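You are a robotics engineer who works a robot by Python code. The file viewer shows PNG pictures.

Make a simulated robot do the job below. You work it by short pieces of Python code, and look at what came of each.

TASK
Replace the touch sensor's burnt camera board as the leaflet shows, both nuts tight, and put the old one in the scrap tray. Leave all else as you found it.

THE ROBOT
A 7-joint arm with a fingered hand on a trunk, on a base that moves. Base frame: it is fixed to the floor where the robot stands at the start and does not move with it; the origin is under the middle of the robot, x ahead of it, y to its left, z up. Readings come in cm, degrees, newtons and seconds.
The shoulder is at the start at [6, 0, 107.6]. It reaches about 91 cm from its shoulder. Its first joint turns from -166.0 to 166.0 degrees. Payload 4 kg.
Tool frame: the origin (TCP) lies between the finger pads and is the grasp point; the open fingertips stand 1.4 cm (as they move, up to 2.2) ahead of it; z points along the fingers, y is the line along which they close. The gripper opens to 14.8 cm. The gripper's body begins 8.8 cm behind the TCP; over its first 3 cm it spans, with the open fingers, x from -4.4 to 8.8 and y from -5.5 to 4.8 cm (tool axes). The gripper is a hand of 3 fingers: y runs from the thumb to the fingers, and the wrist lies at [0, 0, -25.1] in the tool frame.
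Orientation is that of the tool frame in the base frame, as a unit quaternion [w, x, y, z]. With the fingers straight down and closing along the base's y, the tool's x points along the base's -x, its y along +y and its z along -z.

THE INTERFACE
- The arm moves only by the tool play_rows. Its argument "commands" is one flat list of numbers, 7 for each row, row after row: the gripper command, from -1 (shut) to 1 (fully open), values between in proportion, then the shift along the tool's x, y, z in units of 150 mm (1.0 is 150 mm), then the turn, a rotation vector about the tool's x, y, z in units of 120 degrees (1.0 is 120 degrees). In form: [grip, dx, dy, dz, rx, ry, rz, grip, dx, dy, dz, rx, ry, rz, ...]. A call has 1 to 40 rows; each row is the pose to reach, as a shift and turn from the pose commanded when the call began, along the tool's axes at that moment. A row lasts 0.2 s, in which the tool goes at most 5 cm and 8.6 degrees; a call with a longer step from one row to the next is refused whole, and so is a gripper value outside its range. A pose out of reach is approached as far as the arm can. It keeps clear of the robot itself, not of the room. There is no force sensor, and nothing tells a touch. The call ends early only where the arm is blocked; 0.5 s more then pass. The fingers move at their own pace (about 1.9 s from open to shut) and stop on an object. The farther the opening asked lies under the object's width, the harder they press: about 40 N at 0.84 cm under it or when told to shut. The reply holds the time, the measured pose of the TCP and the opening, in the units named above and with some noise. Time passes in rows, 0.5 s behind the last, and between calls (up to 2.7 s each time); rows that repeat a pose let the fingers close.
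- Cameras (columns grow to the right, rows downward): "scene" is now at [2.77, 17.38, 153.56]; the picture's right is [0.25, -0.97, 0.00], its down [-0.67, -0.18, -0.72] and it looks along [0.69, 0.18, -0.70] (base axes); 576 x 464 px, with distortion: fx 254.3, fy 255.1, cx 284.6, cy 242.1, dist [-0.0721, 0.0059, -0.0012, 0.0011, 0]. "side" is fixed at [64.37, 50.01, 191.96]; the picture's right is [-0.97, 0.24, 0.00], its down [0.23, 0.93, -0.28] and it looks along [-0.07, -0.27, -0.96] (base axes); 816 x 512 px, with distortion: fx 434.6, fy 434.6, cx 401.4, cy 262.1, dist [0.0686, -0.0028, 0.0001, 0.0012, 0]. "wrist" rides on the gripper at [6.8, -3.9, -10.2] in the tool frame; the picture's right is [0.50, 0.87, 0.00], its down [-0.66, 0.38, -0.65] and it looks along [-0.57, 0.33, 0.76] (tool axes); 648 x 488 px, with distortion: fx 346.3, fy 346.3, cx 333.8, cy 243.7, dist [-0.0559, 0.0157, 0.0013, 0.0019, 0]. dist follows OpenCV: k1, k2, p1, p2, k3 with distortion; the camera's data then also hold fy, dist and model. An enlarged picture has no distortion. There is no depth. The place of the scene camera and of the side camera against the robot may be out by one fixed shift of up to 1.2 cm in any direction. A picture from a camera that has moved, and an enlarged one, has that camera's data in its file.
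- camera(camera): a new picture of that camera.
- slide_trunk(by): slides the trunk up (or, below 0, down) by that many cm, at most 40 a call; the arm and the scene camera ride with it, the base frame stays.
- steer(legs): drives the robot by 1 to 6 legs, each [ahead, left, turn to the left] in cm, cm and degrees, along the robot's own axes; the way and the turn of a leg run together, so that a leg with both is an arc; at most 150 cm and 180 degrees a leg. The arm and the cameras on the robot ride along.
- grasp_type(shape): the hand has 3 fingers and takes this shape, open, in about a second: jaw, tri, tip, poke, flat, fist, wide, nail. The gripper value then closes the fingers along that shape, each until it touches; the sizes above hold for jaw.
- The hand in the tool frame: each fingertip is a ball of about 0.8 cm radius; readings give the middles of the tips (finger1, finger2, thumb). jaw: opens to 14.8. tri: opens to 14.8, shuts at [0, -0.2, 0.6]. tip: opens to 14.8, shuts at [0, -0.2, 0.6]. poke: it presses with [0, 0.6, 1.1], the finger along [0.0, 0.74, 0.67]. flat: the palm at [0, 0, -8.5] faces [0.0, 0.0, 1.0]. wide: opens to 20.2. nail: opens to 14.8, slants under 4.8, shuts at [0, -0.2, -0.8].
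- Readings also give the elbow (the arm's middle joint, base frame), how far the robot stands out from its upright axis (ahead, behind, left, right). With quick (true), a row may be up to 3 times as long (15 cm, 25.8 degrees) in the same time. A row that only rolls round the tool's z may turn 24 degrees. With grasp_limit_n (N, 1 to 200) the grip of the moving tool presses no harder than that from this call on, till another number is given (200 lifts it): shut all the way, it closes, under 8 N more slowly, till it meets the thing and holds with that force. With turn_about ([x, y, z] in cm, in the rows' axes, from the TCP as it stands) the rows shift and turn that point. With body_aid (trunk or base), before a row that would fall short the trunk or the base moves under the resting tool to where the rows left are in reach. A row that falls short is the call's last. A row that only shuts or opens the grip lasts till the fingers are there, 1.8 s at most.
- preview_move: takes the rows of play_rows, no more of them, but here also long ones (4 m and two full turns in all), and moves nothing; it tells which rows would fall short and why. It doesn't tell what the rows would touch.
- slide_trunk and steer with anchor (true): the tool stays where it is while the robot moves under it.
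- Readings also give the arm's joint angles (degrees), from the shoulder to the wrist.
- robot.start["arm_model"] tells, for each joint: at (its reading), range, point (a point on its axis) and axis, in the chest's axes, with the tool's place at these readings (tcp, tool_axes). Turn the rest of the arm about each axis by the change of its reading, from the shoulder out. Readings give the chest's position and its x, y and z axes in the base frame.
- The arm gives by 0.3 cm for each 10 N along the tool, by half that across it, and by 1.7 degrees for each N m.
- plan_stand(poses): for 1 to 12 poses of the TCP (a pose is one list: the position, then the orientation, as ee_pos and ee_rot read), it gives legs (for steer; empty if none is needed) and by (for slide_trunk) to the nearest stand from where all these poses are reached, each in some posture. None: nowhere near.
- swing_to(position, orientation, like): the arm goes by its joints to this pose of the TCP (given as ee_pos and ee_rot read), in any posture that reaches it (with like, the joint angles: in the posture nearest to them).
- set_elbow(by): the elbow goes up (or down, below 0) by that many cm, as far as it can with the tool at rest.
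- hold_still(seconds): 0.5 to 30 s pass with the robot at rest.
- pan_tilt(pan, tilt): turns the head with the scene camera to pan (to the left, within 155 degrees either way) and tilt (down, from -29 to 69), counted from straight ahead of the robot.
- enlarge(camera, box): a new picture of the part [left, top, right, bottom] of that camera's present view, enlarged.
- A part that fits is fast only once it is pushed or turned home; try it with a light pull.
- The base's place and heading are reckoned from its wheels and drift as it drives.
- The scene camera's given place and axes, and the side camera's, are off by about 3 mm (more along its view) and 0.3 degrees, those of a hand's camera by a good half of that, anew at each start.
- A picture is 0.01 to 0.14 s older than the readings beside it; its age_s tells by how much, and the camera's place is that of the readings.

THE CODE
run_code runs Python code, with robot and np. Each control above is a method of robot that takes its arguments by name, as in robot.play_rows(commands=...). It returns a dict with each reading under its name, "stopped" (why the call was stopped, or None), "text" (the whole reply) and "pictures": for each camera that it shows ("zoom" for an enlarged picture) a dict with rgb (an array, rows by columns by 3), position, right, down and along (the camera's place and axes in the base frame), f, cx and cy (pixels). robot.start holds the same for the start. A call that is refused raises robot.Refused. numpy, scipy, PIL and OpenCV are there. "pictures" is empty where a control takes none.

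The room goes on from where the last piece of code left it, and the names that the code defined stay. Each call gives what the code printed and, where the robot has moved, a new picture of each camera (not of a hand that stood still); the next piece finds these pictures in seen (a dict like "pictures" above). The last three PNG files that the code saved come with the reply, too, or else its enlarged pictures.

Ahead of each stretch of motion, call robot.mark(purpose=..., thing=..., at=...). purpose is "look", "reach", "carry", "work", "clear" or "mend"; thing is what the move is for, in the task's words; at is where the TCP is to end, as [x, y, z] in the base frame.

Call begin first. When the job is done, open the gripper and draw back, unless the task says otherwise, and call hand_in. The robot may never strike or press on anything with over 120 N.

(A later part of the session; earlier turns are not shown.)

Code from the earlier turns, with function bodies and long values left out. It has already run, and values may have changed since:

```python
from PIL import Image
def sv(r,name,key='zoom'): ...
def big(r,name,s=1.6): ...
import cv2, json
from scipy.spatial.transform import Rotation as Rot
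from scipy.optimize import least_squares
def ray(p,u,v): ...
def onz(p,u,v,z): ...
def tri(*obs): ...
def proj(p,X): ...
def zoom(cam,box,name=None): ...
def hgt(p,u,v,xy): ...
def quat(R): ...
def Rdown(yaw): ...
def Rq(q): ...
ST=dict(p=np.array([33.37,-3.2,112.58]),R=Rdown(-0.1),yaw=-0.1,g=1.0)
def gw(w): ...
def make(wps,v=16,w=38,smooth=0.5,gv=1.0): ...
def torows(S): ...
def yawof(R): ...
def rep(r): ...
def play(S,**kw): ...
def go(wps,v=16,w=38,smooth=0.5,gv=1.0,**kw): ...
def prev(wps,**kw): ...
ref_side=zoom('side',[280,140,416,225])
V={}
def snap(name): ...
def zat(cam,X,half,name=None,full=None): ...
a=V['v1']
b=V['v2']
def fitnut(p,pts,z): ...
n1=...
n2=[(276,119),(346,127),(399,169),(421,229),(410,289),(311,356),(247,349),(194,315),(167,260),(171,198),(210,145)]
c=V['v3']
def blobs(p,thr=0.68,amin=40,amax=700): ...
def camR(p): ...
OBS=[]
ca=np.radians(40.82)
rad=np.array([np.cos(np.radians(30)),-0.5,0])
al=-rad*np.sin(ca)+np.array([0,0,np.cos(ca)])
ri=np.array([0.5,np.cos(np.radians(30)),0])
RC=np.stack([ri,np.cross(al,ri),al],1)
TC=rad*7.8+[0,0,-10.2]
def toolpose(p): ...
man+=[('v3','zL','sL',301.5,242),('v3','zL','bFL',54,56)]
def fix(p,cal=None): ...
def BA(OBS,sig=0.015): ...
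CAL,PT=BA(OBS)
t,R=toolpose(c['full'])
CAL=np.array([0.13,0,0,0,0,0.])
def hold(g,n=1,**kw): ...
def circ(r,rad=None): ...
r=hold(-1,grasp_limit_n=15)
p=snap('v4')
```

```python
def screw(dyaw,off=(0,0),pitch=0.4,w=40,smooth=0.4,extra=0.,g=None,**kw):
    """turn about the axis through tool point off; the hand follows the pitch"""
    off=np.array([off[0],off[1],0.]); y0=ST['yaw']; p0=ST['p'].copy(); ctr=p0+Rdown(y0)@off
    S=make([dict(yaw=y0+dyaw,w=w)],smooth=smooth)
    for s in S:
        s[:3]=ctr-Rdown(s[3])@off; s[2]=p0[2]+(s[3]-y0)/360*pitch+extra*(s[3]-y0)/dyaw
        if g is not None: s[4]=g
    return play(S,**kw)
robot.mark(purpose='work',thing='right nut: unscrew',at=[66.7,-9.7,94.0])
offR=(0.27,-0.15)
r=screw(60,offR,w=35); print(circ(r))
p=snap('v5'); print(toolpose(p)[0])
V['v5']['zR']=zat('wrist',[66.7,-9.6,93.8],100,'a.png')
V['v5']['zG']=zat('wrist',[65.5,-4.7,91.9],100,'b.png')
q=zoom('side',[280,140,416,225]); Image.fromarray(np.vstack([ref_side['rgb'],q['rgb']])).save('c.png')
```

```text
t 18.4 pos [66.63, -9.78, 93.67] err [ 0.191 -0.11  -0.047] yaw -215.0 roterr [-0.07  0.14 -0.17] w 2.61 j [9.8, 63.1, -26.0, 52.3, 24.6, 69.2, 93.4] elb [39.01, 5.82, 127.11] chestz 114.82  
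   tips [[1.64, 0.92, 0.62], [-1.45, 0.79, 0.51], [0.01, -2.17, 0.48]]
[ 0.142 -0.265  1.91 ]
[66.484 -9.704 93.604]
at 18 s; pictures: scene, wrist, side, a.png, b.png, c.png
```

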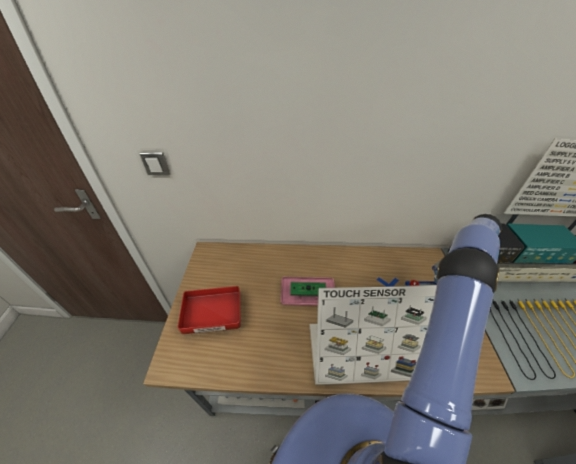

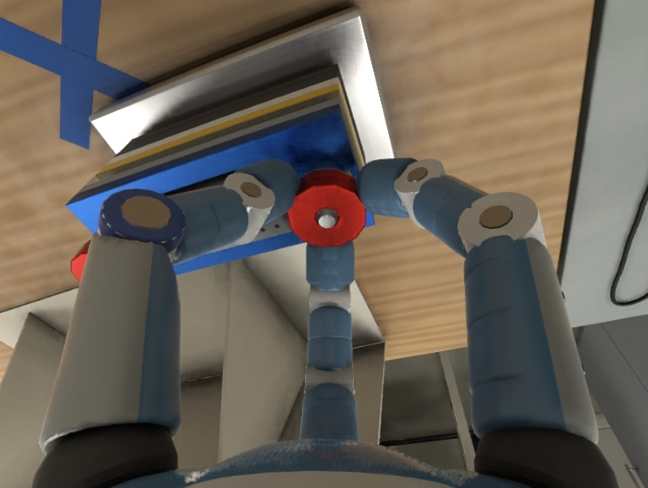

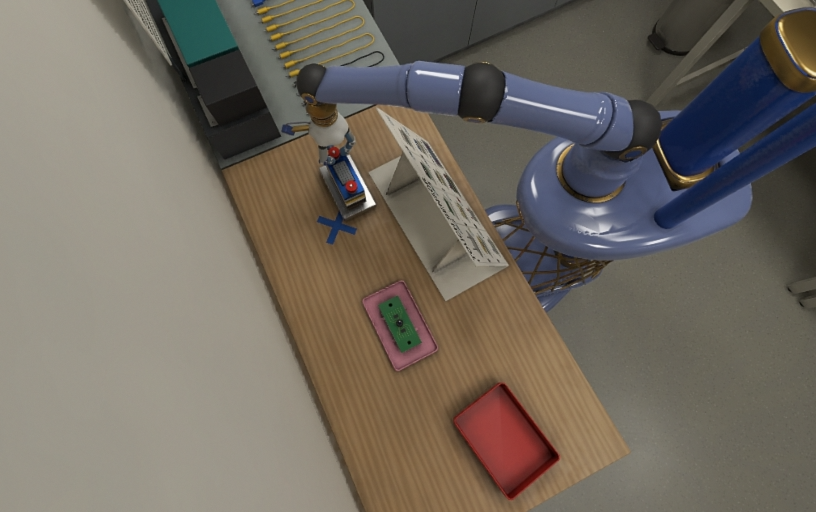

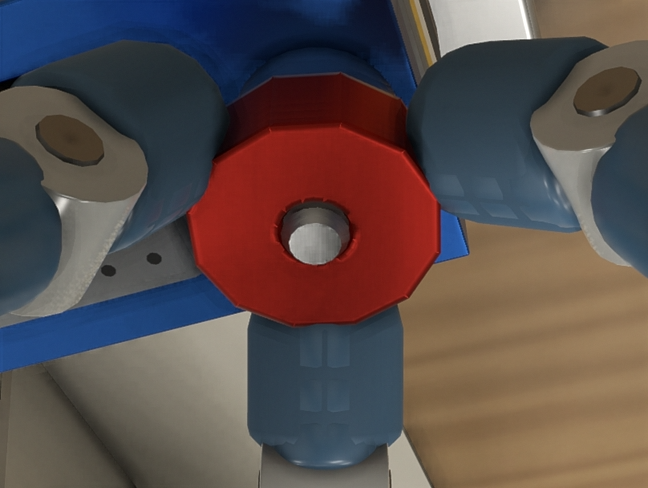

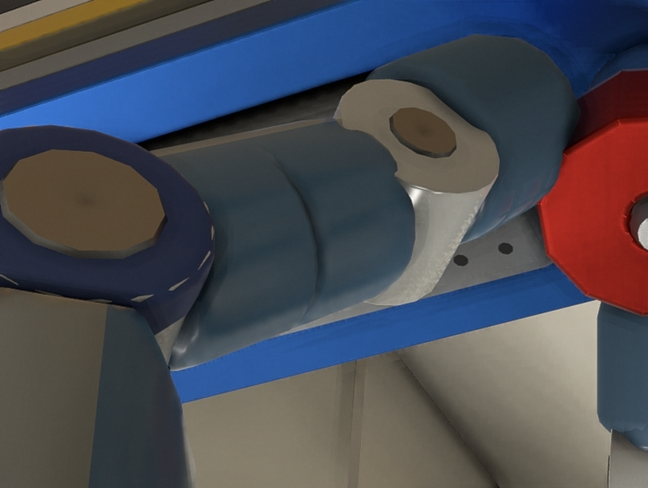

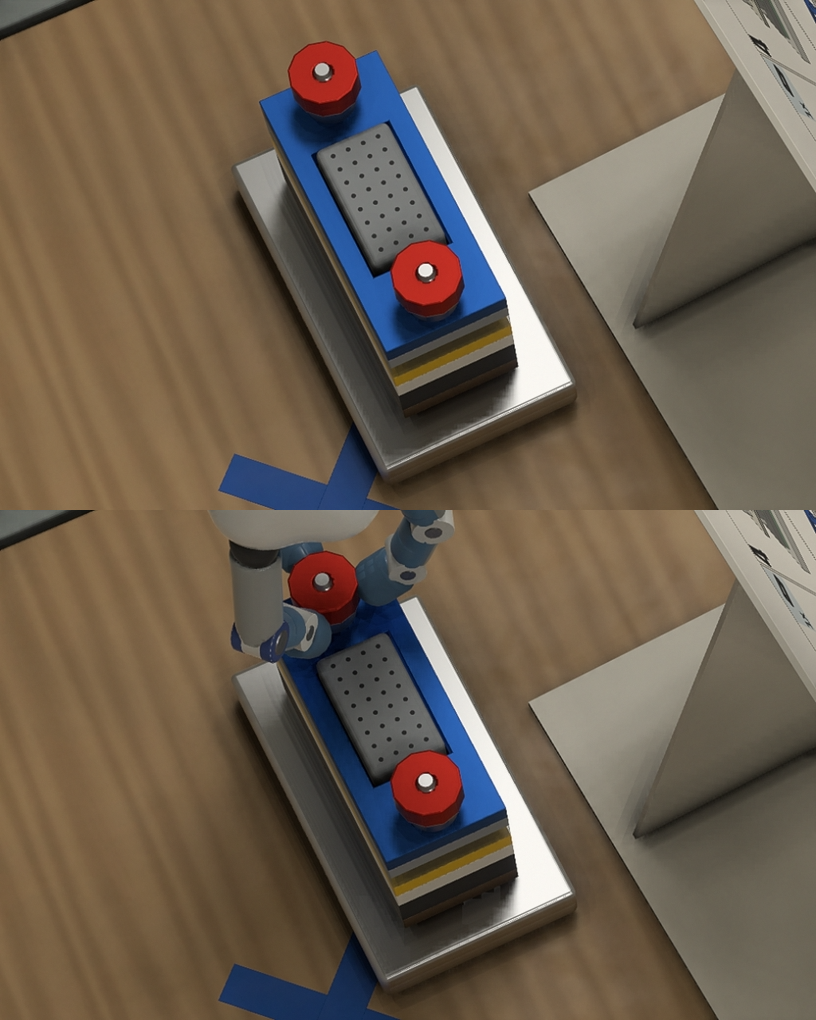

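```python
ZS=94.0
def nutz(p,pts,stud):
    s=onz(p,*stud,ZS)
    def res(x):
        Q=np.array([onz(p,u,v,x[0]) for u,v in pts]); return np.linalg.norm(Q[:,:2]-s[:2],axis=1)-x[1]
    o=least_squares(res,[93.6,1.48]); Q=np.array([onz(p,u,v,o.x[0]) for u,v in pts])
    an=np.degrees(np.angle(np.exp(12j*np.arctan2(Q[:,1]-s[1],Q[:,0]-s[0])).mean()))/12
    return s.round(2),'top below stud %.3f r %.3f angle %.1f'%(ZS-o.x[0],o.x[1],an)
n4=[(258,148),(329,146),(391,170),(423,216),(424,273),(394,320),(340,342),(277,344),(221,324),(183,281),(175,227),(202,179)]
n5=[(271,127),(342,127),(404,152),(437,201),(438,257),(408,302),(353,322),(289,323),(234,302),(196,259),(189,205)]
print(nutz(fix(a['zR']),n1,(338.5,347.5)));print(nutz(fix(b['zR']),n2,(294,254)))
print(nutz(fix(V['v4']['zR']),n4,(301,263)));print(nutz(fix(V['v5']['zR']),n5,(315,244)))
def crop(p,box,s=3): 
    im=Image.fromarray(p['rgb']).crop(box); return np.array(im.resize((im.width*s,im.height*s),Image.BICUBIC))
Image.fromarray(np.hstack([crop(V['v4']['zR'],(241,193,361,313),4),crop(V['v5']['zR'],(255,174,375,294),4)])).save('a.png')
```

```text
(array([66.69, -9.39, 94.  ]), 'top below stud 0.250 r 1.435 angle 12.4')
(array([66.74, -9.59, 94.  ]), 'top below stud 0.243 r 1.450 angle 12.6')
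(array([66.77, -9.54, 94.  ]), 'top below stud 0.197 r 1.438 angle 12.6')
(array([66.86, -9.62, 94.  ]), 'top below stud 0.209 r 1.422 angle 11.6')
at 18 s; pictures: a.png
```

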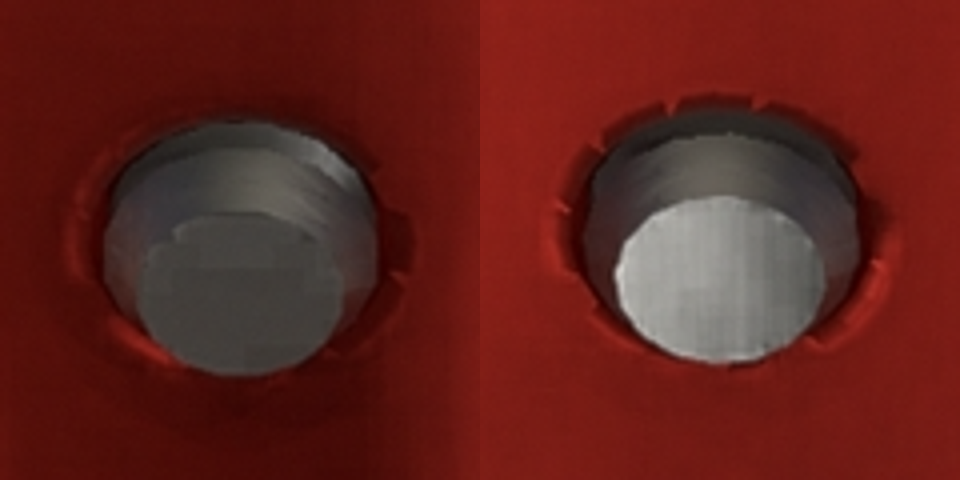

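```python
try:
    r=screw(265,(0.16,-0.17),pitch=0.25,w=85)
except robot.Refused as e:
    print('refused',e); r=screw(265,(0.16,-0.17),pitch=0.25,w=41)
print(circ(r))
p=snap('v6'); print(toolpose(p)[0])
NB=[227,140,427,290]
V['v6']['zR']=zoom('wrist',NB,'a.png')
V['v6']['zG']=zat('wrist',[65.5,-4.7,91.9],100,'b.png')
q=zoom('side',[280,140,416,225]); Image.fromarray(np.vstack([ref_side['rgb'],q['rgb']])).save('c.png')
```

```text
t 22.4 pos [66.62, -9.47, 93.73] err [-0.02  -0.079 -0.171] yaw 50.0 roterr [-0.15  0.31  0.16] w 2.57 j [29.3, 62.2, 20.9, 51.8, -19.9, 69.0, -152.1] elb [36.08, -1.57, 127.49] chestz 114.72  
   tips [[1.64, 0.92, 0.62], [-1.45, 0.79, 0.51], [0.02, -2.11, 0.46]]
[ 0.14  -0.226  1.887]
[66.776 -9.291 93.639]
at 22 s; pictures: scene, wrist, side, a.png, b.png, c.png
```

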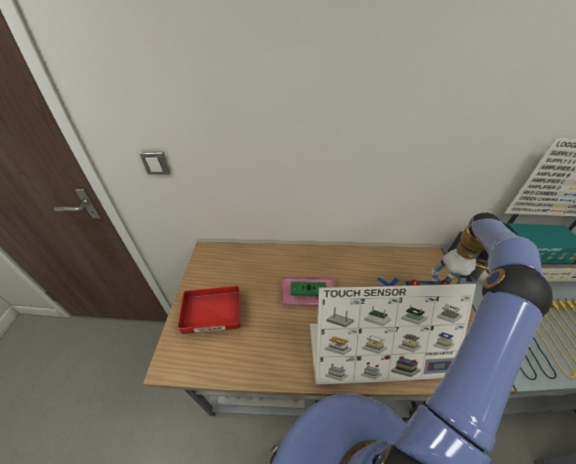

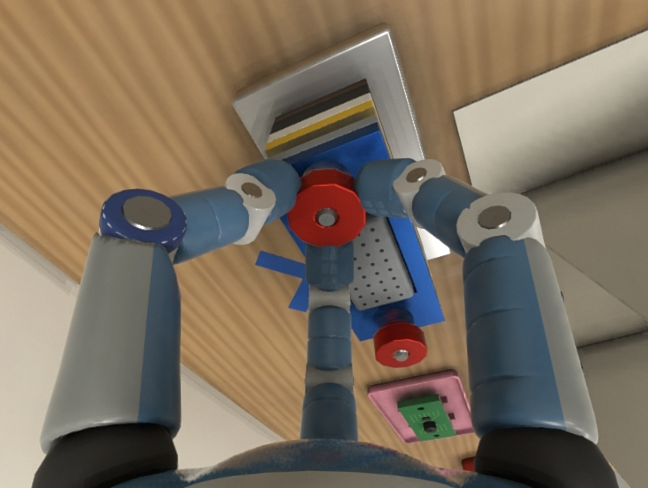

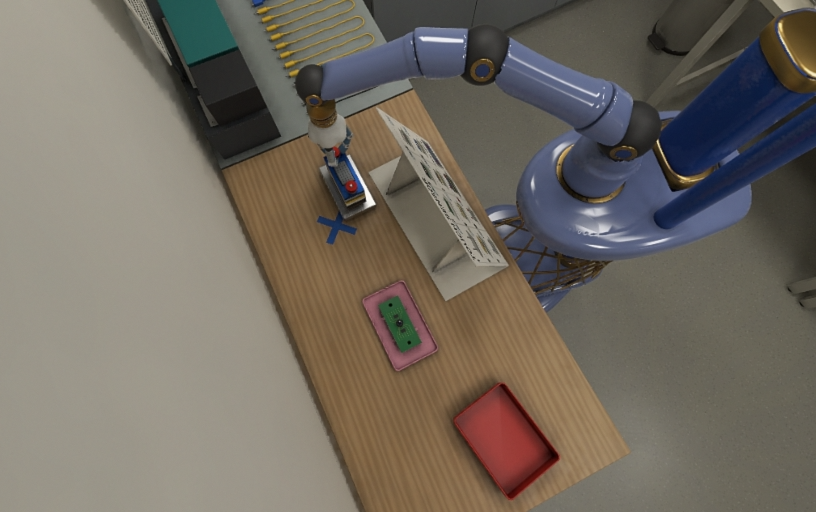

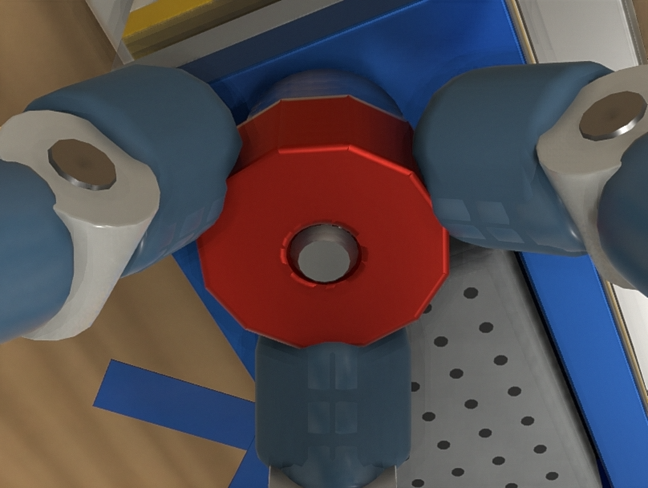

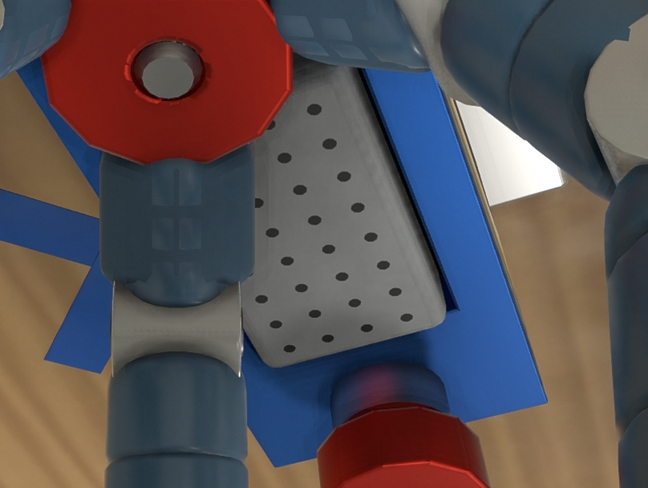

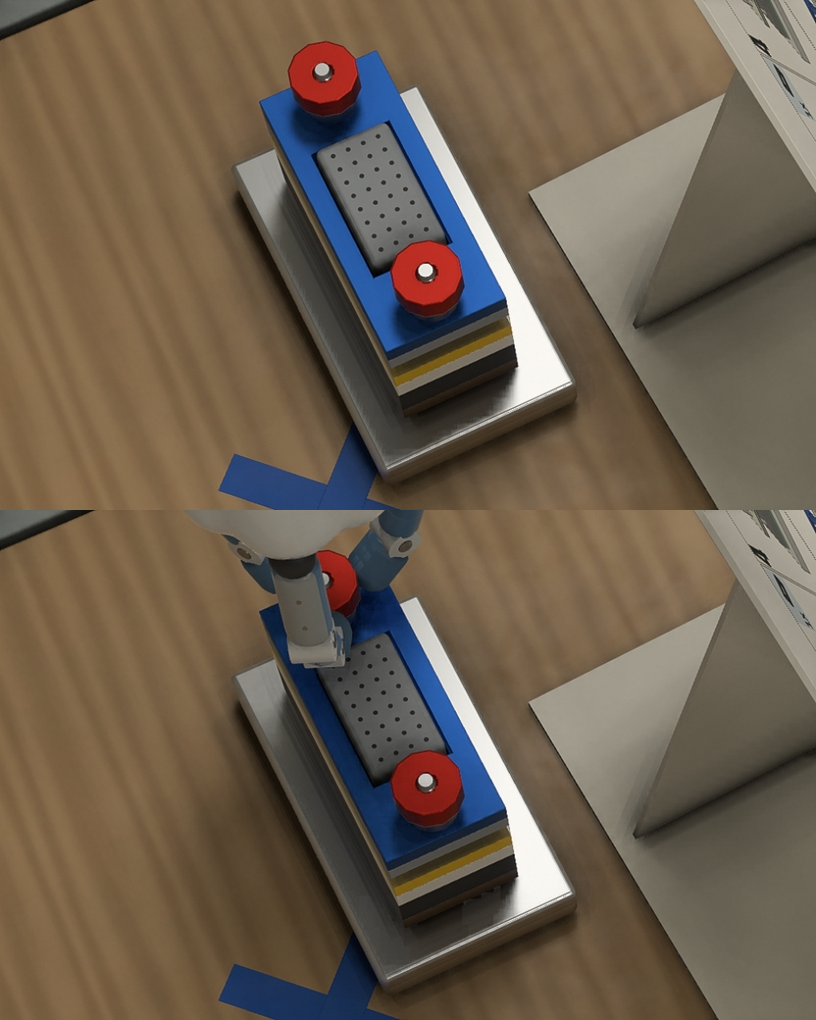

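```python
n6=[(278,149),(348,147),(411,172),(444,219),(445,275),(416,322),(362,343),(297,345),(241,324),(204,281),(197,227)]
print(nutz(fix(V['v4']['zR']),n4,(301,265.5)));print(nutz(fix(V['v5']['zR']),n5,(315,244.3)));print(nutz(fix(V['v6']['zR']),n6,(324,260)))
Image.fromarray(np.hstack([crop(V['v4']['zR'],(241,193,361,313),4),crop(V['v5']['zR'],(255,174,375,294),4),crop(V['v6']['zR'],(264,194,384,314),4)])).save('a.png')
V['v6']['zL']=zat('wrist',[64.4,0.44,94],54,'b.png'); V['v6']['zP']=zoom('wrist',[355,355,495,460],'c.png')
```

```text
(array([66.76, -9.51, 94.  ]), 'top below stud 0.244 r 1.445 angle 12.6')
(array([66.86, -9.62, 94.  ]), 'top below stud 0.215 r 1.422 angle 11.6')
(array([66.82, -9.74, 94.  ]), 'top below stud 0.113 r 1.409 angle 7.6')
at 22 s; pictures: a.png, b.png, c.png
```

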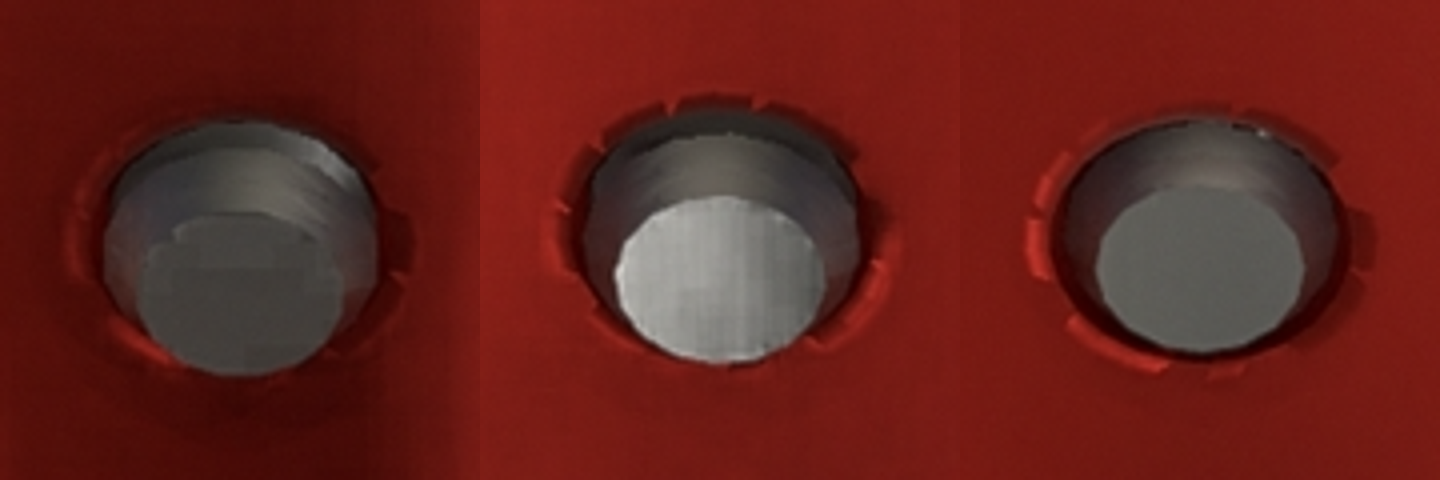

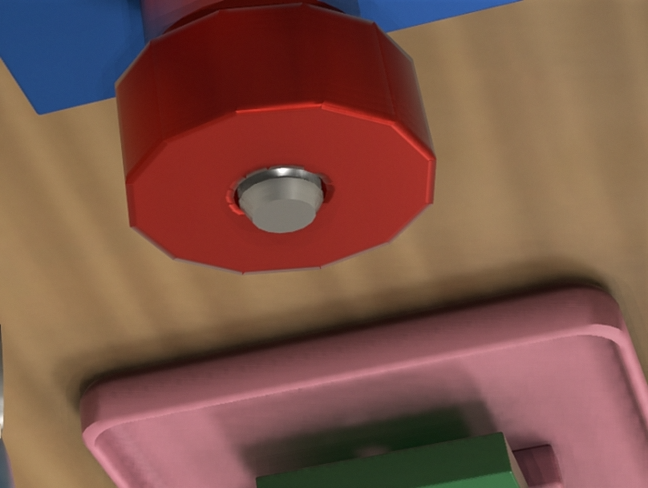

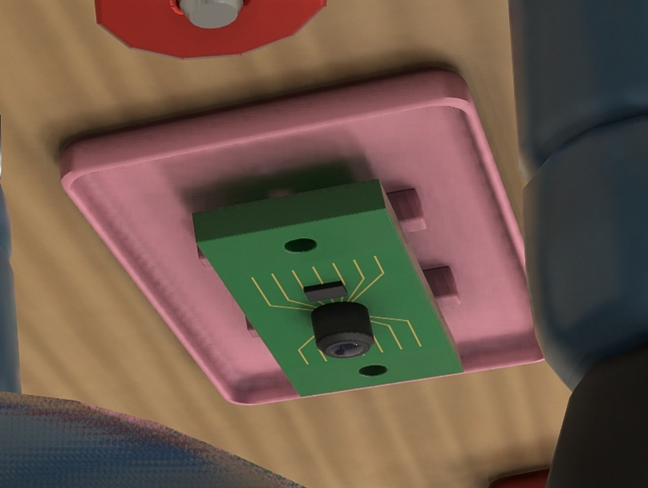

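```python
def rewind(p,yaw,wopen=4.2,w=110,close=True,force=15):
    g=gw(wopen); first=np.r_[ST['p'],ST['yaw'],g]
    g0=ST['g']; ST['g']=g; S=make([dict(p=p,yaw=yaw,w=w)],smooth=0.4); ST['g']=g0
    S=[first,*S]
    if close: S.append(np.r_[S[-1][:4],-1])
    return play(S,grasp_limit_n=force)
r=rewind([66.75,-9.6,93.8],-278); print(circ(r))
p=snap('v7'); V['v7']['zR']=zoom('wrist',NB,'a.png')
r=screw(330,(0,0),pitch=0.15,extra=0.12,w=100); print(circ(r))
p=snap('v8'); V['v8']['zR']=zoom('wrist',NB,'b.png')
```

```text
t 28.5 pos [66.9, -9.72, 93.9] err [ 0.15 -0.12  0.1 ] yaw -278.0 roterr [ 0.08 -0.09  0.13] w 2.33 j [6.2, 65.4, -36.2, 50.9, 34.4, 72.1, 152.6] elb [39.42, 6.77, 126.04] chestz 114.72  
   tips [[1.7, 1.02, 0.51], [-1.85, 1.01, 0.57], [0.03, -1.87, 0.53]]
[-0.072  0.117  1.989]
t 32.8 pos [66.92, -9.62, 94.02] err [ 0.17  -0.02  -0.038] yaw 52.0 roterr [ 0.    0.   -0.15] w 2.32 j [29.6, 62.6, 21.6, 51.1, -20.5, 69.4, -153.8] elb [36.19, -1.89, 127.37] chestz 114.82  
   tips [[1.66, 0.89, 0.6], [-1.79, 0.94, 0.53], [0.03, -1.87, 0.53]]
[-0.077  0.055  1.928]
at 33 s; pictures: scene, wrist, side, a.png, b.png
```

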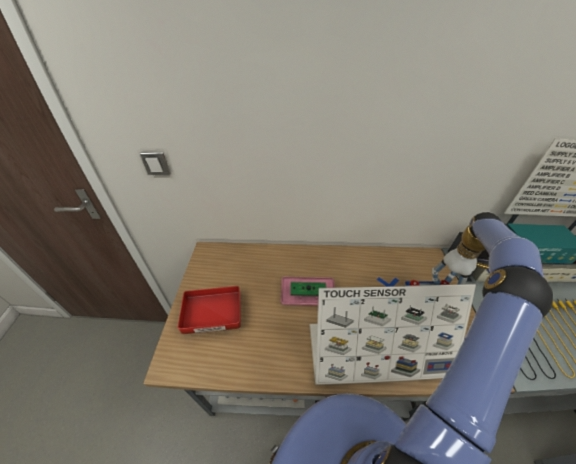

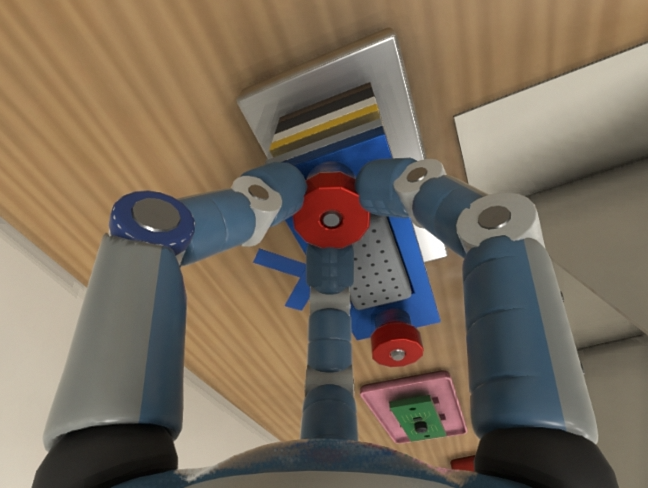

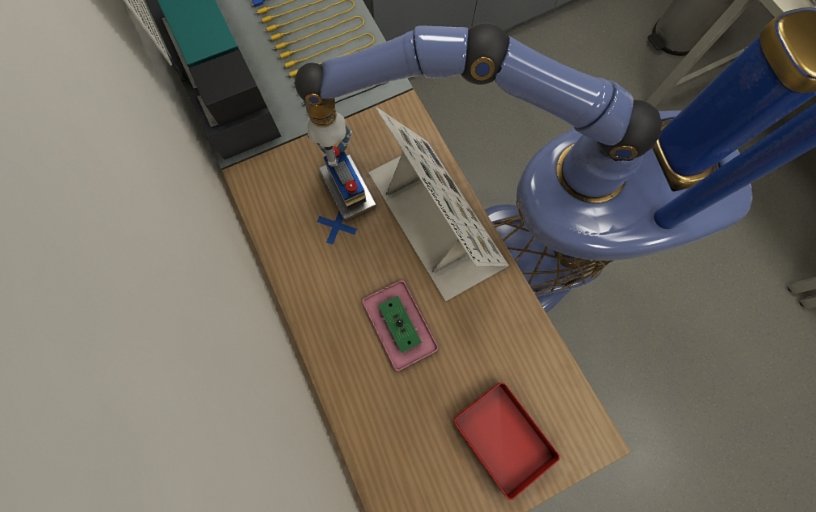

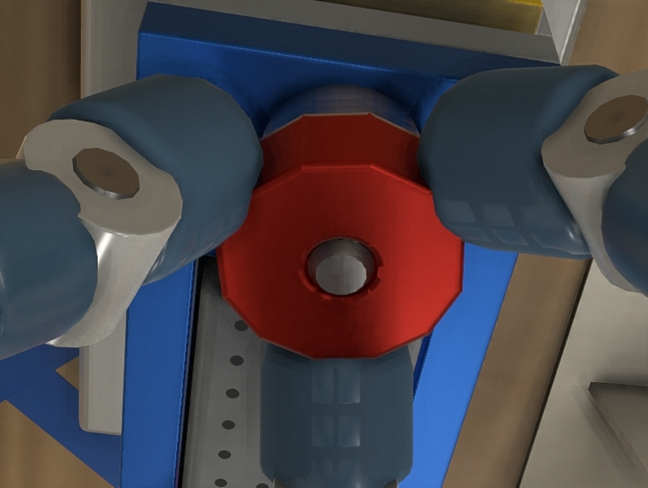

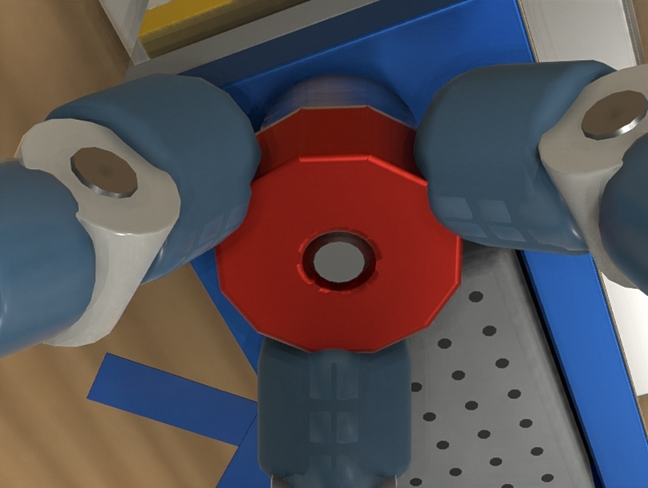

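```python
r=rewind([66.72,-9.6,93.88],-278,w=115); print(circ(r))
p=snap('v9'); V['v9']['zR']=zoom('wrist',NB,'a.png')
r=screw(330,(0,0),pitch=0.15,extra=0.12,w=110); print(circ(r))
p=snap('v10'); V['v10']['zR']=zoom('wrist',NB,'b.png')
```

```text
t 39.0 pos [66.77, -9.62, 93.92] err [ 0.05 -0.02  0.04] yaw -278.0 roterr [ 0.08 -0.09 -0.11] w 2.6 j [5.5, 65.6, -37.8, 51.6, 36.1, 72.1, 152.0] elb [39.73, 7.01, 126.27] chestz 114.98  
   tips [[1.72, 1.0, 0.48], [-1.61, 0.94, 0.54], [-0.01, -2.16, 0.63]]
[ 0.075 -0.153  2.009]
t 42.8 pos [66.89, -9.58, 94.17] err [0.17  0.02  0.032] yaw 52.0 roterr [-0.15  0.05  0.05] w 2.53 j [29.9, 62.6, 22.3, 51.3, -21.1, 69.3, -153.7] elb [35.97, -1.96, 127.31] chestz 114.98  
   tips [[1.65, 0.94, 0.62], [-1.61, 0.94, 0.54], [-0.06, -1.96, 0.48]]
[ 0.02  -0.053  1.909]
at 43 s; pictures: scene, wrist, side, a.png, b.png
```

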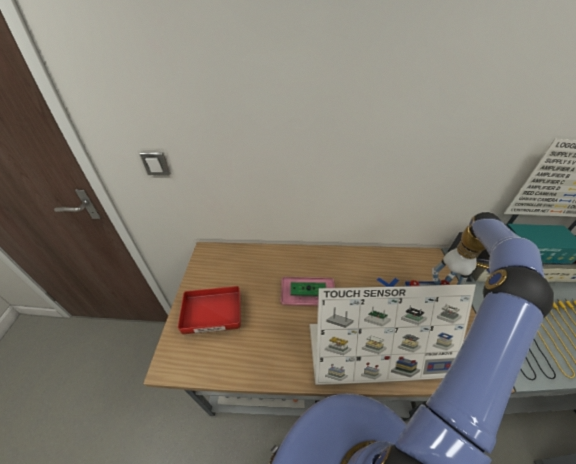

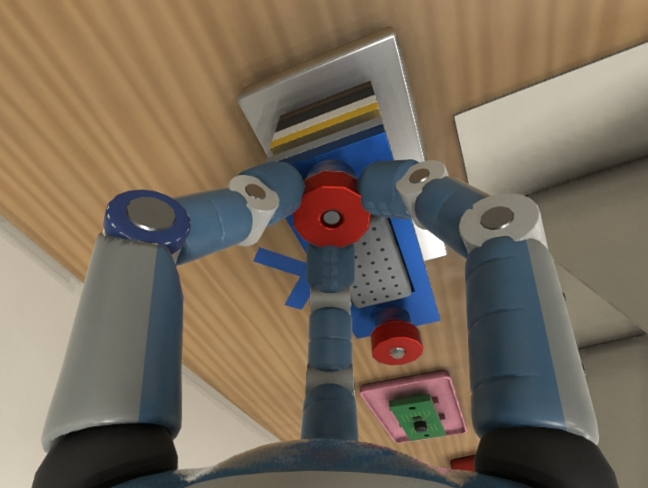

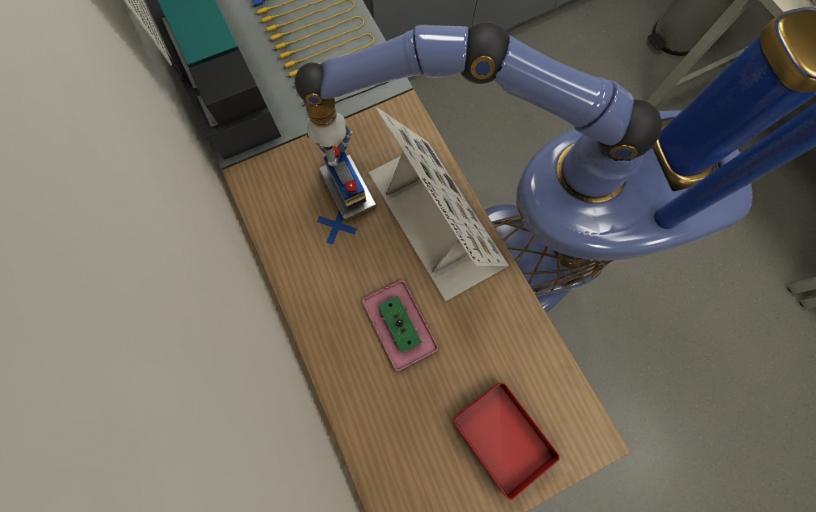

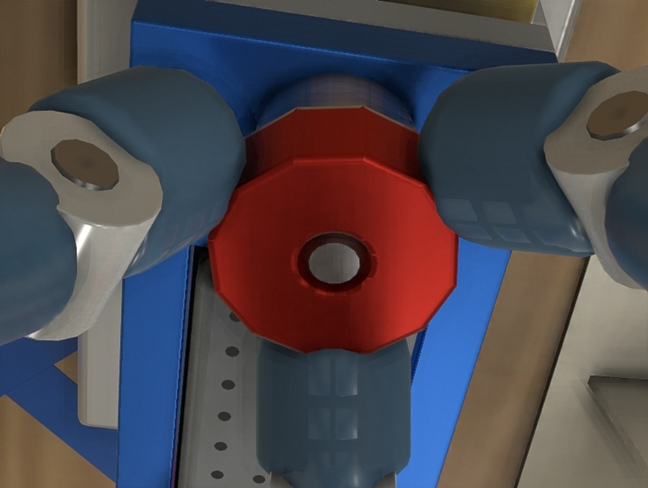

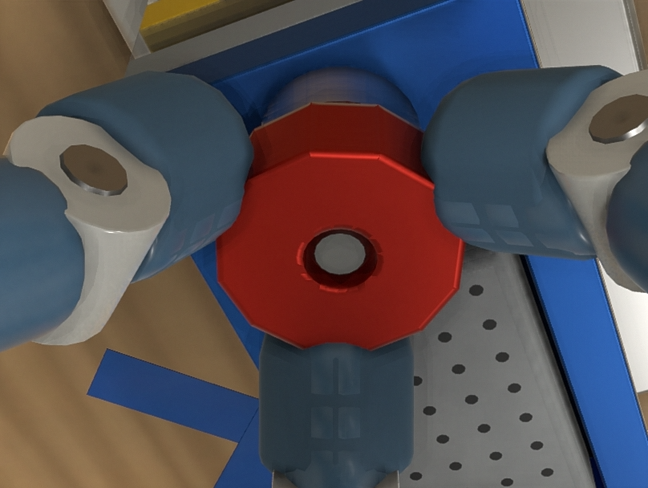

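```python
def nutfit(p,guess=None):
    """fit a level 12-gon (top face) to the picture's edges; returns centre on plane ZS, radius, angle"""
    im=p['rgb'].astype(np.float32); g=cv2.GaussianBlur(im,(0,0),1.0)
    E=np.sqrt(sum(cv2.Sobel(g[...,i],cv2.CV_32F,1,0)**2+cv2.Sobel(g[...,i],cv2.CV_32F,0,1)**2 for i in range(3))); E=np.minimum(E,60)
    from scipy.ndimage import map_coordinates
    from scipy.optimize import minimize
    c0=onz(p,*guess,ZS)
    def pts(x):
        an=np.radians(x[3]+30*np.arange(13)); Vt=np.c_[x[0]+x[2]*np.cos(an),x[1]+x[2]*np.sin(an),np.full(13,ZS)]
        s=np.linspace(0,1,10,endpoint=False)[:,None,None]; return proj(p,(Vt[:-1]*(1-s)+Vt[1:]*s).reshape(-1,3))
    def cost(x,Ei): uv=pts(x); return -map_coordinates(Ei,[uv[:,1],uv[:,0]],order=1).mean()
    Eb=cv2.GaussianBlur(E,(0,0),2.5); best=None
    for an in (0,10,20):
        o=minimize(cost,[c0[0],c0[1],1.44,an],args=(Eb,),method='Nelder-Mead',options=dict(initial_simplex=np.array([c0[0],c0[1],1.44,an])+np.vstack([np.zeros(4),np.diag([.05,.05,.03,5])]),xatol=1e-3))
        if best is None or o.fun<best.fun: best=o
    o=minimize(cost,best.x,args=(E,),method='Nelder-Mead',options=dict(initial_simplex=best.x+np.vstack([np.zeros(4),np.diag([.01,.01,.01,1])]),xatol=1e-3))
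    return o.x,pts(o.x)
def studfit(p,guess):
    im=p['rgb'].astype(float); u,v=map(int,guess); sub=im[v-45:v+45,u-45:u+45]
    ref=np.median(im[v-6:v+6,u-6:u+6].reshape(-1,3),0)
    m=(np.abs(sub-ref).max(2)<22).astype(np.uint8); m=cv2.morphologyEx(m,cv2.MORPH_OPEN,np.ones((5,5),np.uint8)); n,l,s,cen=cv2.connectedComponentsWithStats(m); i=l[45,45]
    return cen[i]+[u-45,v-45],s[i,2:]
def rise(p,guess,stud=None):
    p=fix(p); x,uv=nutfit(p,guess)
    if stud is None: stud,sz=studfit(p,guess)
    else: sz=None
    s=onz(p,*stud,ZS); o,d=ray(p,*proj(p,[x[0],x[1],ZS])[0]); h=hgt(p,*proj(p,[x[0],x[1],ZS])[0],s[:2])
    print('stud',np.round(stud,1),sz,s.round(2),'nut above stud %.3f'%(h[2]-ZS),'r %.3f ang %.1f'%(x[2],x[3]%30),'side miss %.3f'%np.linalg.norm(h[:2]-s[:2]))
    return h[2]-ZS
for k,g_,s_ in [('v4',(301,252),(301,265.5)),('v6',(324,254),(324,260.5)),('v7',(341,268),(341,274)),('v8',(339,262),None),('v9',(334,263),None),('v10',(339,256),None)]:
    print(k,end=' '); rise(V[k]['zR'],g_,s_)
```

```text
v4 stud [301.  265.5] None [66.76 -9.51 94.  ] nut above stud -0.214 r 1.419 ang 12.3 side miss 0.029
v6 stud [324.  260.5] None [66.82 -9.73 94.  ] nut above stud -0.131 r 1.388 ang 9.4 side miss 0.014
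v7 stud [341 274] None [66.95 -9.71 94.  ] nut above stud -0.125 r 1.413 ang 8.7 side miss 0.027
v8 stud [338.7 261.4] [  50   40 1583] [66.76 -9.59 94.  ] nut above stud -0.016 r 1.430 ang 9.0 side miss 0.007
v9 stud [329.3 262.8] [  39   40 1278] [66.86 -9.6  94.  ] nut above stud -0.028 r 1.415 ang 8.3 side miss 0.027
v10 stud [339.5 253.4] [  50   40 1562] [66.78 -9.81 94.  ] nut above stud 0.091 r 1.424 ang 4.5 side miss 0.006
at 43 s; pictures: none, as the robot has not moved
```

```python
DOTS=np.array([PT[n] for n in PT if n[0]=='d']); SR=PT['sR'].copy(); SL=PT['sL'].copy()
def lock(p,D=None,tol=16):
    """remove the noise of the camera's place with the gel's dots"""
    D=DOTS if D is None else D
    p=fix(p); B=blobs(p)
    if len(B)<4: return p,0
    pr=proj(p,D); dd=np.linalg.norm(B[:,None]-pr[None],axis=2); i=dd.argmin(1); ok=dd.min(1)<tol
    if ok.sum()<4: return p,0
    def res(x):
        q=dict(p); q['position']=p['position']+x; return np.r_[(proj(q,D[i[ok]])-B[ok]).ravel(),x/0.05]
    x=least_squares(res,np.zeros(3),loss='soft_l1').x; q=dict(p); q['position']=p['position']+x; return q,int(ok.sum())
def nuth(p,S,guess=(337,256)):
    q,n=lock(p); x,uv=nutfit(q,guess); h=hgt(q,*proj(q,[x[0],x[1],ZS])[0],S[:2])
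    print('   nut top above stud tip %.3f (dots %d, miss %.2f, r %.2f, ang %.1f)'%(h[2]-S[2],n,np.linalg.norm(h[:2]-S[:2]),x[2],x[3]%30)); return h[2]-S[2]
for k in ('v6','v8','v10'): hprev=nuth(V[k]['zR'],SR)
turned=985
def stroke(S,xy,z,y0,y1):
    r=rewind([*xy,z],y0,w=115)
    r=screw(y1-y0,(0,0),pitch=0.125,extra=0.15,w=110); print('   ',circ(r))
    p=zoom('wrist',NB); return p,nuth(p,S)
z=93.98; ims=[]
for i in range(2):
    p,h=stroke(SR,(66.7,-9.6),z,-278,52); turned+=330; ims.append(p['rgb']); z+=0.115
    d=h-hprev; hprev=h; print('turned',turned,'rise',round(d,3))
    if d>0.18: break
Image.fromarray(np.hstack(ims)).save('a.png')
```

```text
   nut top above stud tip -0.366 (dots 0, miss 0.17, r 1.39, ang 9.4)
   nut top above stud tip 0.040 (dots 8, miss 0.03, r 1.44, ang 9.0)
   nut top above stud tip -0.628 (dots 8, miss 0.19, r 1.43, ang 4.6)
t 48.9 pos [66.72, -9.68, 94.15] err [ 0.02 -0.08  0.17] yaw -278.0 roterr [ 0.25  0.06 -0.03] w 2.77 j [5.9, 65.2, -37.0, 51.6, 35.3, 72.2, 152.1] elb [40.07, 7.22, 126.34] chestz 114.84  
   tips [[1.85, 1.08, 0.54], [-1.75, 1.05, 0.43], [0.02, -2.08, 0.39]]
t 52.7 pos [66.71, -9.66, 94.3] err [ 0.01  -0.06   0.055] yaw 52.0 roterr [-0.05  0.1  -0.05] w 2.57 j [29.5, 62.4, 21.1, 51.2, -20.0, 69.3, -154.2] elb [36.38, -2.16, 127.36] chestz 115.08  
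   tips [[1.66, 1.08, 0.52], [-1.7, 1.04, 0.49], [0.01, -1.9, 0.48]]
    [-0.008  0.057  1.957]
   nut top above stud tip 0.092 (dots 0, miss 0.16, r 1.45, ang 3.7)
turned 1315 rise 0.72
at 53 s; pictures: scene, wrist, side, a.png
```

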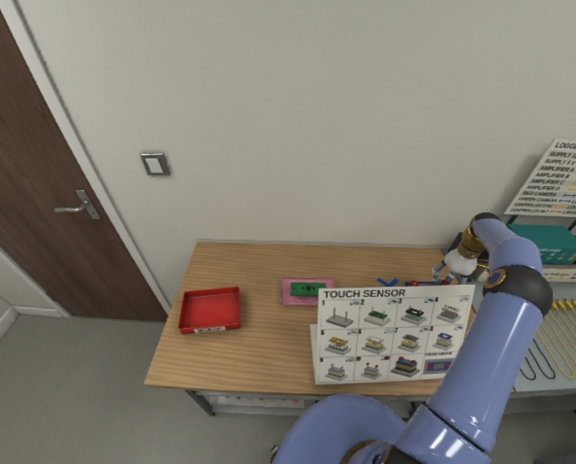

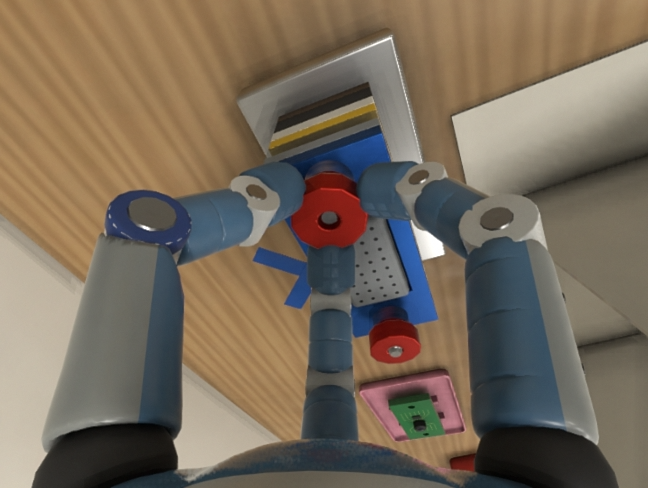

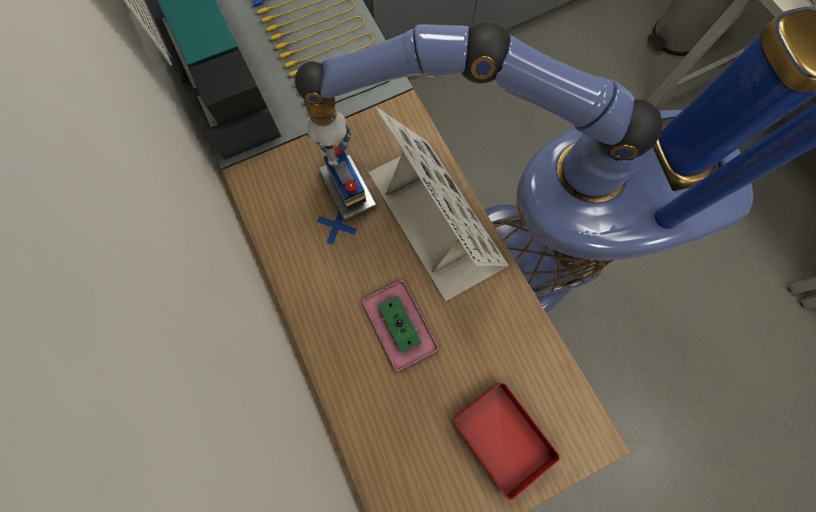

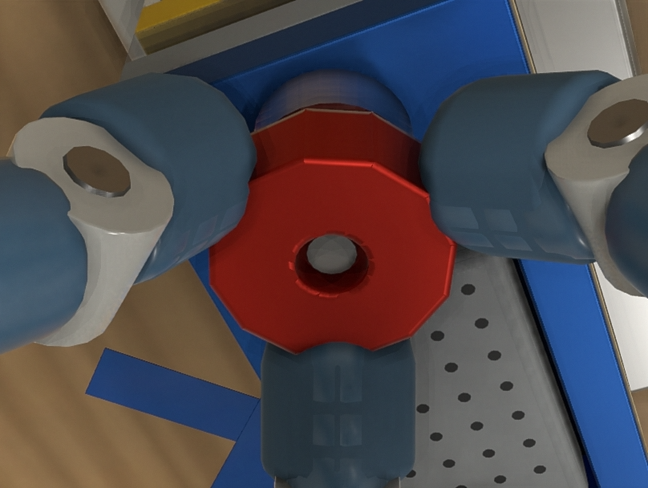

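```python
V['v11']=dict(zR=p,st=dict(ST)); rise(p,(333,262),(332,254))
def assoc(p,D,rng=0.33):
    B=blobs(p)
    if len(B)<3: return []
    best=(0,None)
    for dx in np.arange(-rng,rng+.01,0.055):
        for dy in np.arange(-rng,rng+.01,0.055):
            pr=proj(p,D+[dx,dy,0]); dd=np.linalg.norm(B[:,None]-pr[None],axis=2); sc=np.exp(-(dd.min(1)/6)**2).sum()-0.5*np.hypot(dx,dy)
            if sc>best[0]: best=(sc,dd)
    if best[1] is None: return []
    dd=best[1]; return [(dd[j].argmin(),*B[j]) for j in range(len(B)) if dd[j].min()<9]
dn=[n for n in PT if n[0]=='d']
OB2=[o for o in OBS]
for k,zs_ in [('v4',['zR']),('v6',['zR','zG']),('v7',['zR']),('v8',['zR']),('v10',['zR']),('v11',['zR'])]:
    for z_ in zs_:
        m=assoc(fix(V[k][z_]),DOTS); print(k,z_,len(m))
        OB2+=[(k,V[k][z_],dn[i],u,v) for i,u,v in m]
for k,z_,n,u,v in [('v4','zR','sR',301,265.5),('v5','zR','sR',315,244.3),('v6','zR','sR',324,260.5),('v7','zR','sR',341,274),('v8','zR','sR',338.7,261.4),('v9','zR','sR',334,263),('v10','zR','sR',339.5,253.4),('v11','zR','sR',332,254),('v6','zL','sL',283,215.5),('v5','zR','bNR',469,254),('v6','zG','bFL',275,466),('v6','zG','bNL',547,402),('v1','zL','bNL',91,222),
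  ('v3','zP','hR',310,238),('v3','zP','hL',300.5,378.5),('v6','zP','hR',300.5,245),('v6','zP','hL',373,370),('v3','zP','gNR',416,224),('v6','zP','gNR',386,209),('v3','zP','gFR',206,207),('v6','zP','gFR',196,243)]:
    OB2.append((k,V[k][z_],n,u,v))
def BA(OBS,sig=0.07,srot=0.12):
    names=sorted({o[2] for o in OBS if sum(1 for q in OBS if q[2]==o[2] and q[0]!=o[0])}); ob=[o for o in OBS if o[2] in names]
    views=sorted({o[0] for o in ob}); nv=len(views)
    X0=np.array([tri(*[(o[1],o[3],o[4]) for o in ob if o[2]==n])[0] for n in names])
    grp={}
    for k,p,n,u,v in ob: grp.setdefault(id(p),[k,p,[],[],[]]); g=grp[id(p)]; g[2].append(names.index(n)); g[3].append([u,v]); g[4].append(0.6 if n[0]=='d' else 1.5)
    def res(x):
        cal=x[:6]; dv=x[6:6+6*nv].reshape(-1,6); X=x[6+6*nv:].reshape(-1,3); out=[cal/0.17,(dv/np.array([sig]*3+[srot]*3)).ravel()]
        for k,p,ii,uv,sg in grp.values():
            e=((proj(fix(p,cal+dv[views.index(k)]),X[ii])-uv)/np.array(sg)[:,None]).ravel(); out.append(e/(1+(e/3)**2)**0.25)
        return np.concatenate(out)
    s=least_squares(res,np.r_[np.zeros(6+6*nv),X0.ravel()])
    cov=np.linalg.inv(s.jac.T@s.jac); print('cal',s.x[:6],'+-',np.sqrt(np.diag(cov))[:6],'rms',np.sqrt(np.mean(s.fun**2)))
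    dv=dict(zip(views,s.x[6:6+6*nv].reshape(-1,6)))
    for k in dv: print('  ',k,dv[k].round(2))
    return s.x[:6],dict(zip(names,s.x[6+6*nv:].reshape(-1,3))),dv
cal2,PT2,DV=BA(OB2)
for n in PT2:
    if n[0]!='d': print(n,PT2[n])
print('gel z',np.mean([PT2[n][2] for n in PT2 if n[0]=='d']))
```

```text
stud [332 254] None [66.84 -9.63 94.  ] nut above stud 0.190 r 1.449 ang 3.7 side miss 0.013
v4 zR 8
v6 zR 10
v6 zG 12
v7 zR 6
v8 zR 8
v10 zR 10
v11 zR 6
cal [ 0.028 -0.219 -0.188 -0.259  0.078 -0.099] +- [0.048 0.128 0.139 0.12  0.132 0.145] rms 1.2061541604445334
   v1 [ 0.16 -0.04 -0.01 -0.06  0.    0.18]
   v10 [-0.11 -0.16 -0.12  0.09 -0.16 -0.05]
   v11 [ 0.09  0.11  0.02 -0.13  0.07  0.05]
   v2 [-0.05 -0.05  0.04  0.01  0.06 -0.25]
   v3 [-0.02  0.04  0.23  0.28 -0.03  0.09]
   v4 [ 0.   -0.01 -0.   -0.04  0.03 -0.  ]
   v5 [-0.05  0.    0.02 -0.02 -0.06  0.01]
   v6 [-0.14 -0.25 -0.35 -0.03 -0.02 -0.1 ]
   v7 [ 0.1   0.16  0.04 -0.13  0.1   0.01]
   v8 [ 0.01  0.09  0.08 -0.07  0.04  0.01]
   v9 [ 0.    0.07  0.   -0.04  0.   -0.  ]
bFL [66.945  2.624 90.961]
bFR [ 69.847 -10.175  91.034]
bNL [61.451  1.345 90.659]
bNR [ 64.429 -11.419  91.062]
gFR [64.855 29.517 84.001]
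gNR [59.205 29.425 83.471]
hL [59.211 42.237 83.345]
hR [61.736 30.994 83.674]
sL [64.571  0.615 93.425]
sR [66.844 -9.472 93.687]
wFR [68.185 -7.135 91.045]
gel z 91.64504289140943
at 53 s; pictures: none, as the robot has not moved
```

```python
STUD={'v4':(301,265.5),'v6':(324,260.5),'v7':(341,274),'v8':(338.7,261.4),'v9':(334,263),'v10':(339.5,253.4),'v11':(332,254)}
OB3=[o for o in OB2 if not (o[2][0]=='d' and o[0] not in ('v1','v2','v3'))]
calA=np.array([0.205,-0.078,-0.079,-0.654,-0.12,-0.267])
for k,zs_ in [('v4',['zR']),('v6',['zR','zG']),('v7',['zR']),('v8',['zR']),('v9',['zR']),('v10',['zR']),('v11',['zR'])]:
    sh=onz(fix(V[k]['zR'],calA),*STUD[k],SR[2])-SR
    for z_ in zs_:
        q=fix(V[k][z_],calA); B=blobs(q); dd=np.linalg.norm(B[:,None]-proj(q,DOTS+sh)[None],axis=2)
        print(k,z_,sh.round(2),dd.min(1).round(0))
        OB3+=[(k,V[k][z_],dn[dd[j].argmin()],*B[j]) for j in range(len(B)) if dd[j].min()<10]
cal2,PT2,DV=BA(OB3)
for n in PT2:
    if n[0]!='d': print(n,PT2[n])
print('gel z',np.mean([PT2[n][2] for n in PT2 if n[0]=='d']))
```

```text
v4 zR [0.01 0.07 0.  ] [ 2.  3.  2.  3.  3.  2.  2. 32.  3. 42.]
v6 zR [ 0.09 -0.12  0.  ] [ 5.  6.  4.  6.  5.  2. 30. 31.  4. 62. 55. 29. 93. 67. 39. 82.  3.]
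v6 zG [ 0.09 -0.12  0.  ] [ 5.  5.  4.  6.  5.  2. 30. 30.  4. 62. 55. 29. 93. 67. 39. 82.  4. 46. 34. 79.  4. 39.  6.  4.]
v7 zR [ 0.21 -0.12  0.  ] [3. 3. 2. 2. 2. 2.]
v8 zR [0.03 0.02 0.  ] [151.   3.   3.   3.   3.   3.   2.  32.  32.   3.  63.  55.  31.  91.  63.  38.  80.   3.]
v9 zR [ 0.06 -0.03  0.  ] [ 3.  2.  2.  1.  2. 41.]
v10 zR [ 0.05 -0.19  0.  ] [ 4.  4.  4.  5.  4.  1. 30. 30.  3. 61. 54. 29. 92. 66. 39. 81.  3. 46.]
v11 zR [ 0.11 -0.01  0.  ] [ 4.  4.  3.  4.  3. 30. 31.  3. 61. 54. 30. 91. 64. 38. 80. 45.]
cal [ 0.148 -0.15  -0.14  -0.131  0.031 -0.032] +- [0.046 0.127 0.139 0.116 0.129 0.142] rms 0.46853777257019674
   v1 [ 0.04  0.03 -0.01 -0.1   0.    0.09]
   v10 [-0.    0.1  -0.01 -0.09 -0.02  0.01]
   v11 [ 0.03 -0.02 -0.03 -0.01  0.02  0.03]
   v2 [-0.04 -0.04  0.05  0.03  0.09 -0.24]
   v3 [-0.02 -0.06  0.01  0.06 -0.03  0.02]
   v4 [-0.01 -0.1  -0.02  0.07  0.    0.01]
   v5 [-0.04 -0.    0.01 -0.   -0.05 -0.  ]
   v6 [ 0.05  0.06 -0.1  -0.04 -0.05  0.07]
   v7 [ 0.08  0.06  0.04 -0.02  0.07  0.03]
   v8 [-0.05 -0.04  0.03  0.03 -0.02 -0.03]
   v9 [-0.01 -0.02 -0.01  0.01 -0.   -0.  ]
bFL [66.894  2.534 91.058]
bFR [ 69.809 -10.284  91.052]
bNL [61.464  1.305 91.042]
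bNR [ 64.388 -11.541  91.055]
gFR [64.786 29.779 84.031]
gNR [59.255 28.976 83.821]
hL [59.343 41.282 83.816]
hR [61.721 30.802 83.901]
sL [64.477  0.578 93.7  ]
sR [66.789 -9.586 93.694]
wFR [68.149 -7.251 91.066]
gel z 91.60396246027624
at 53 s; pictures: none, as the robot has not moved
```

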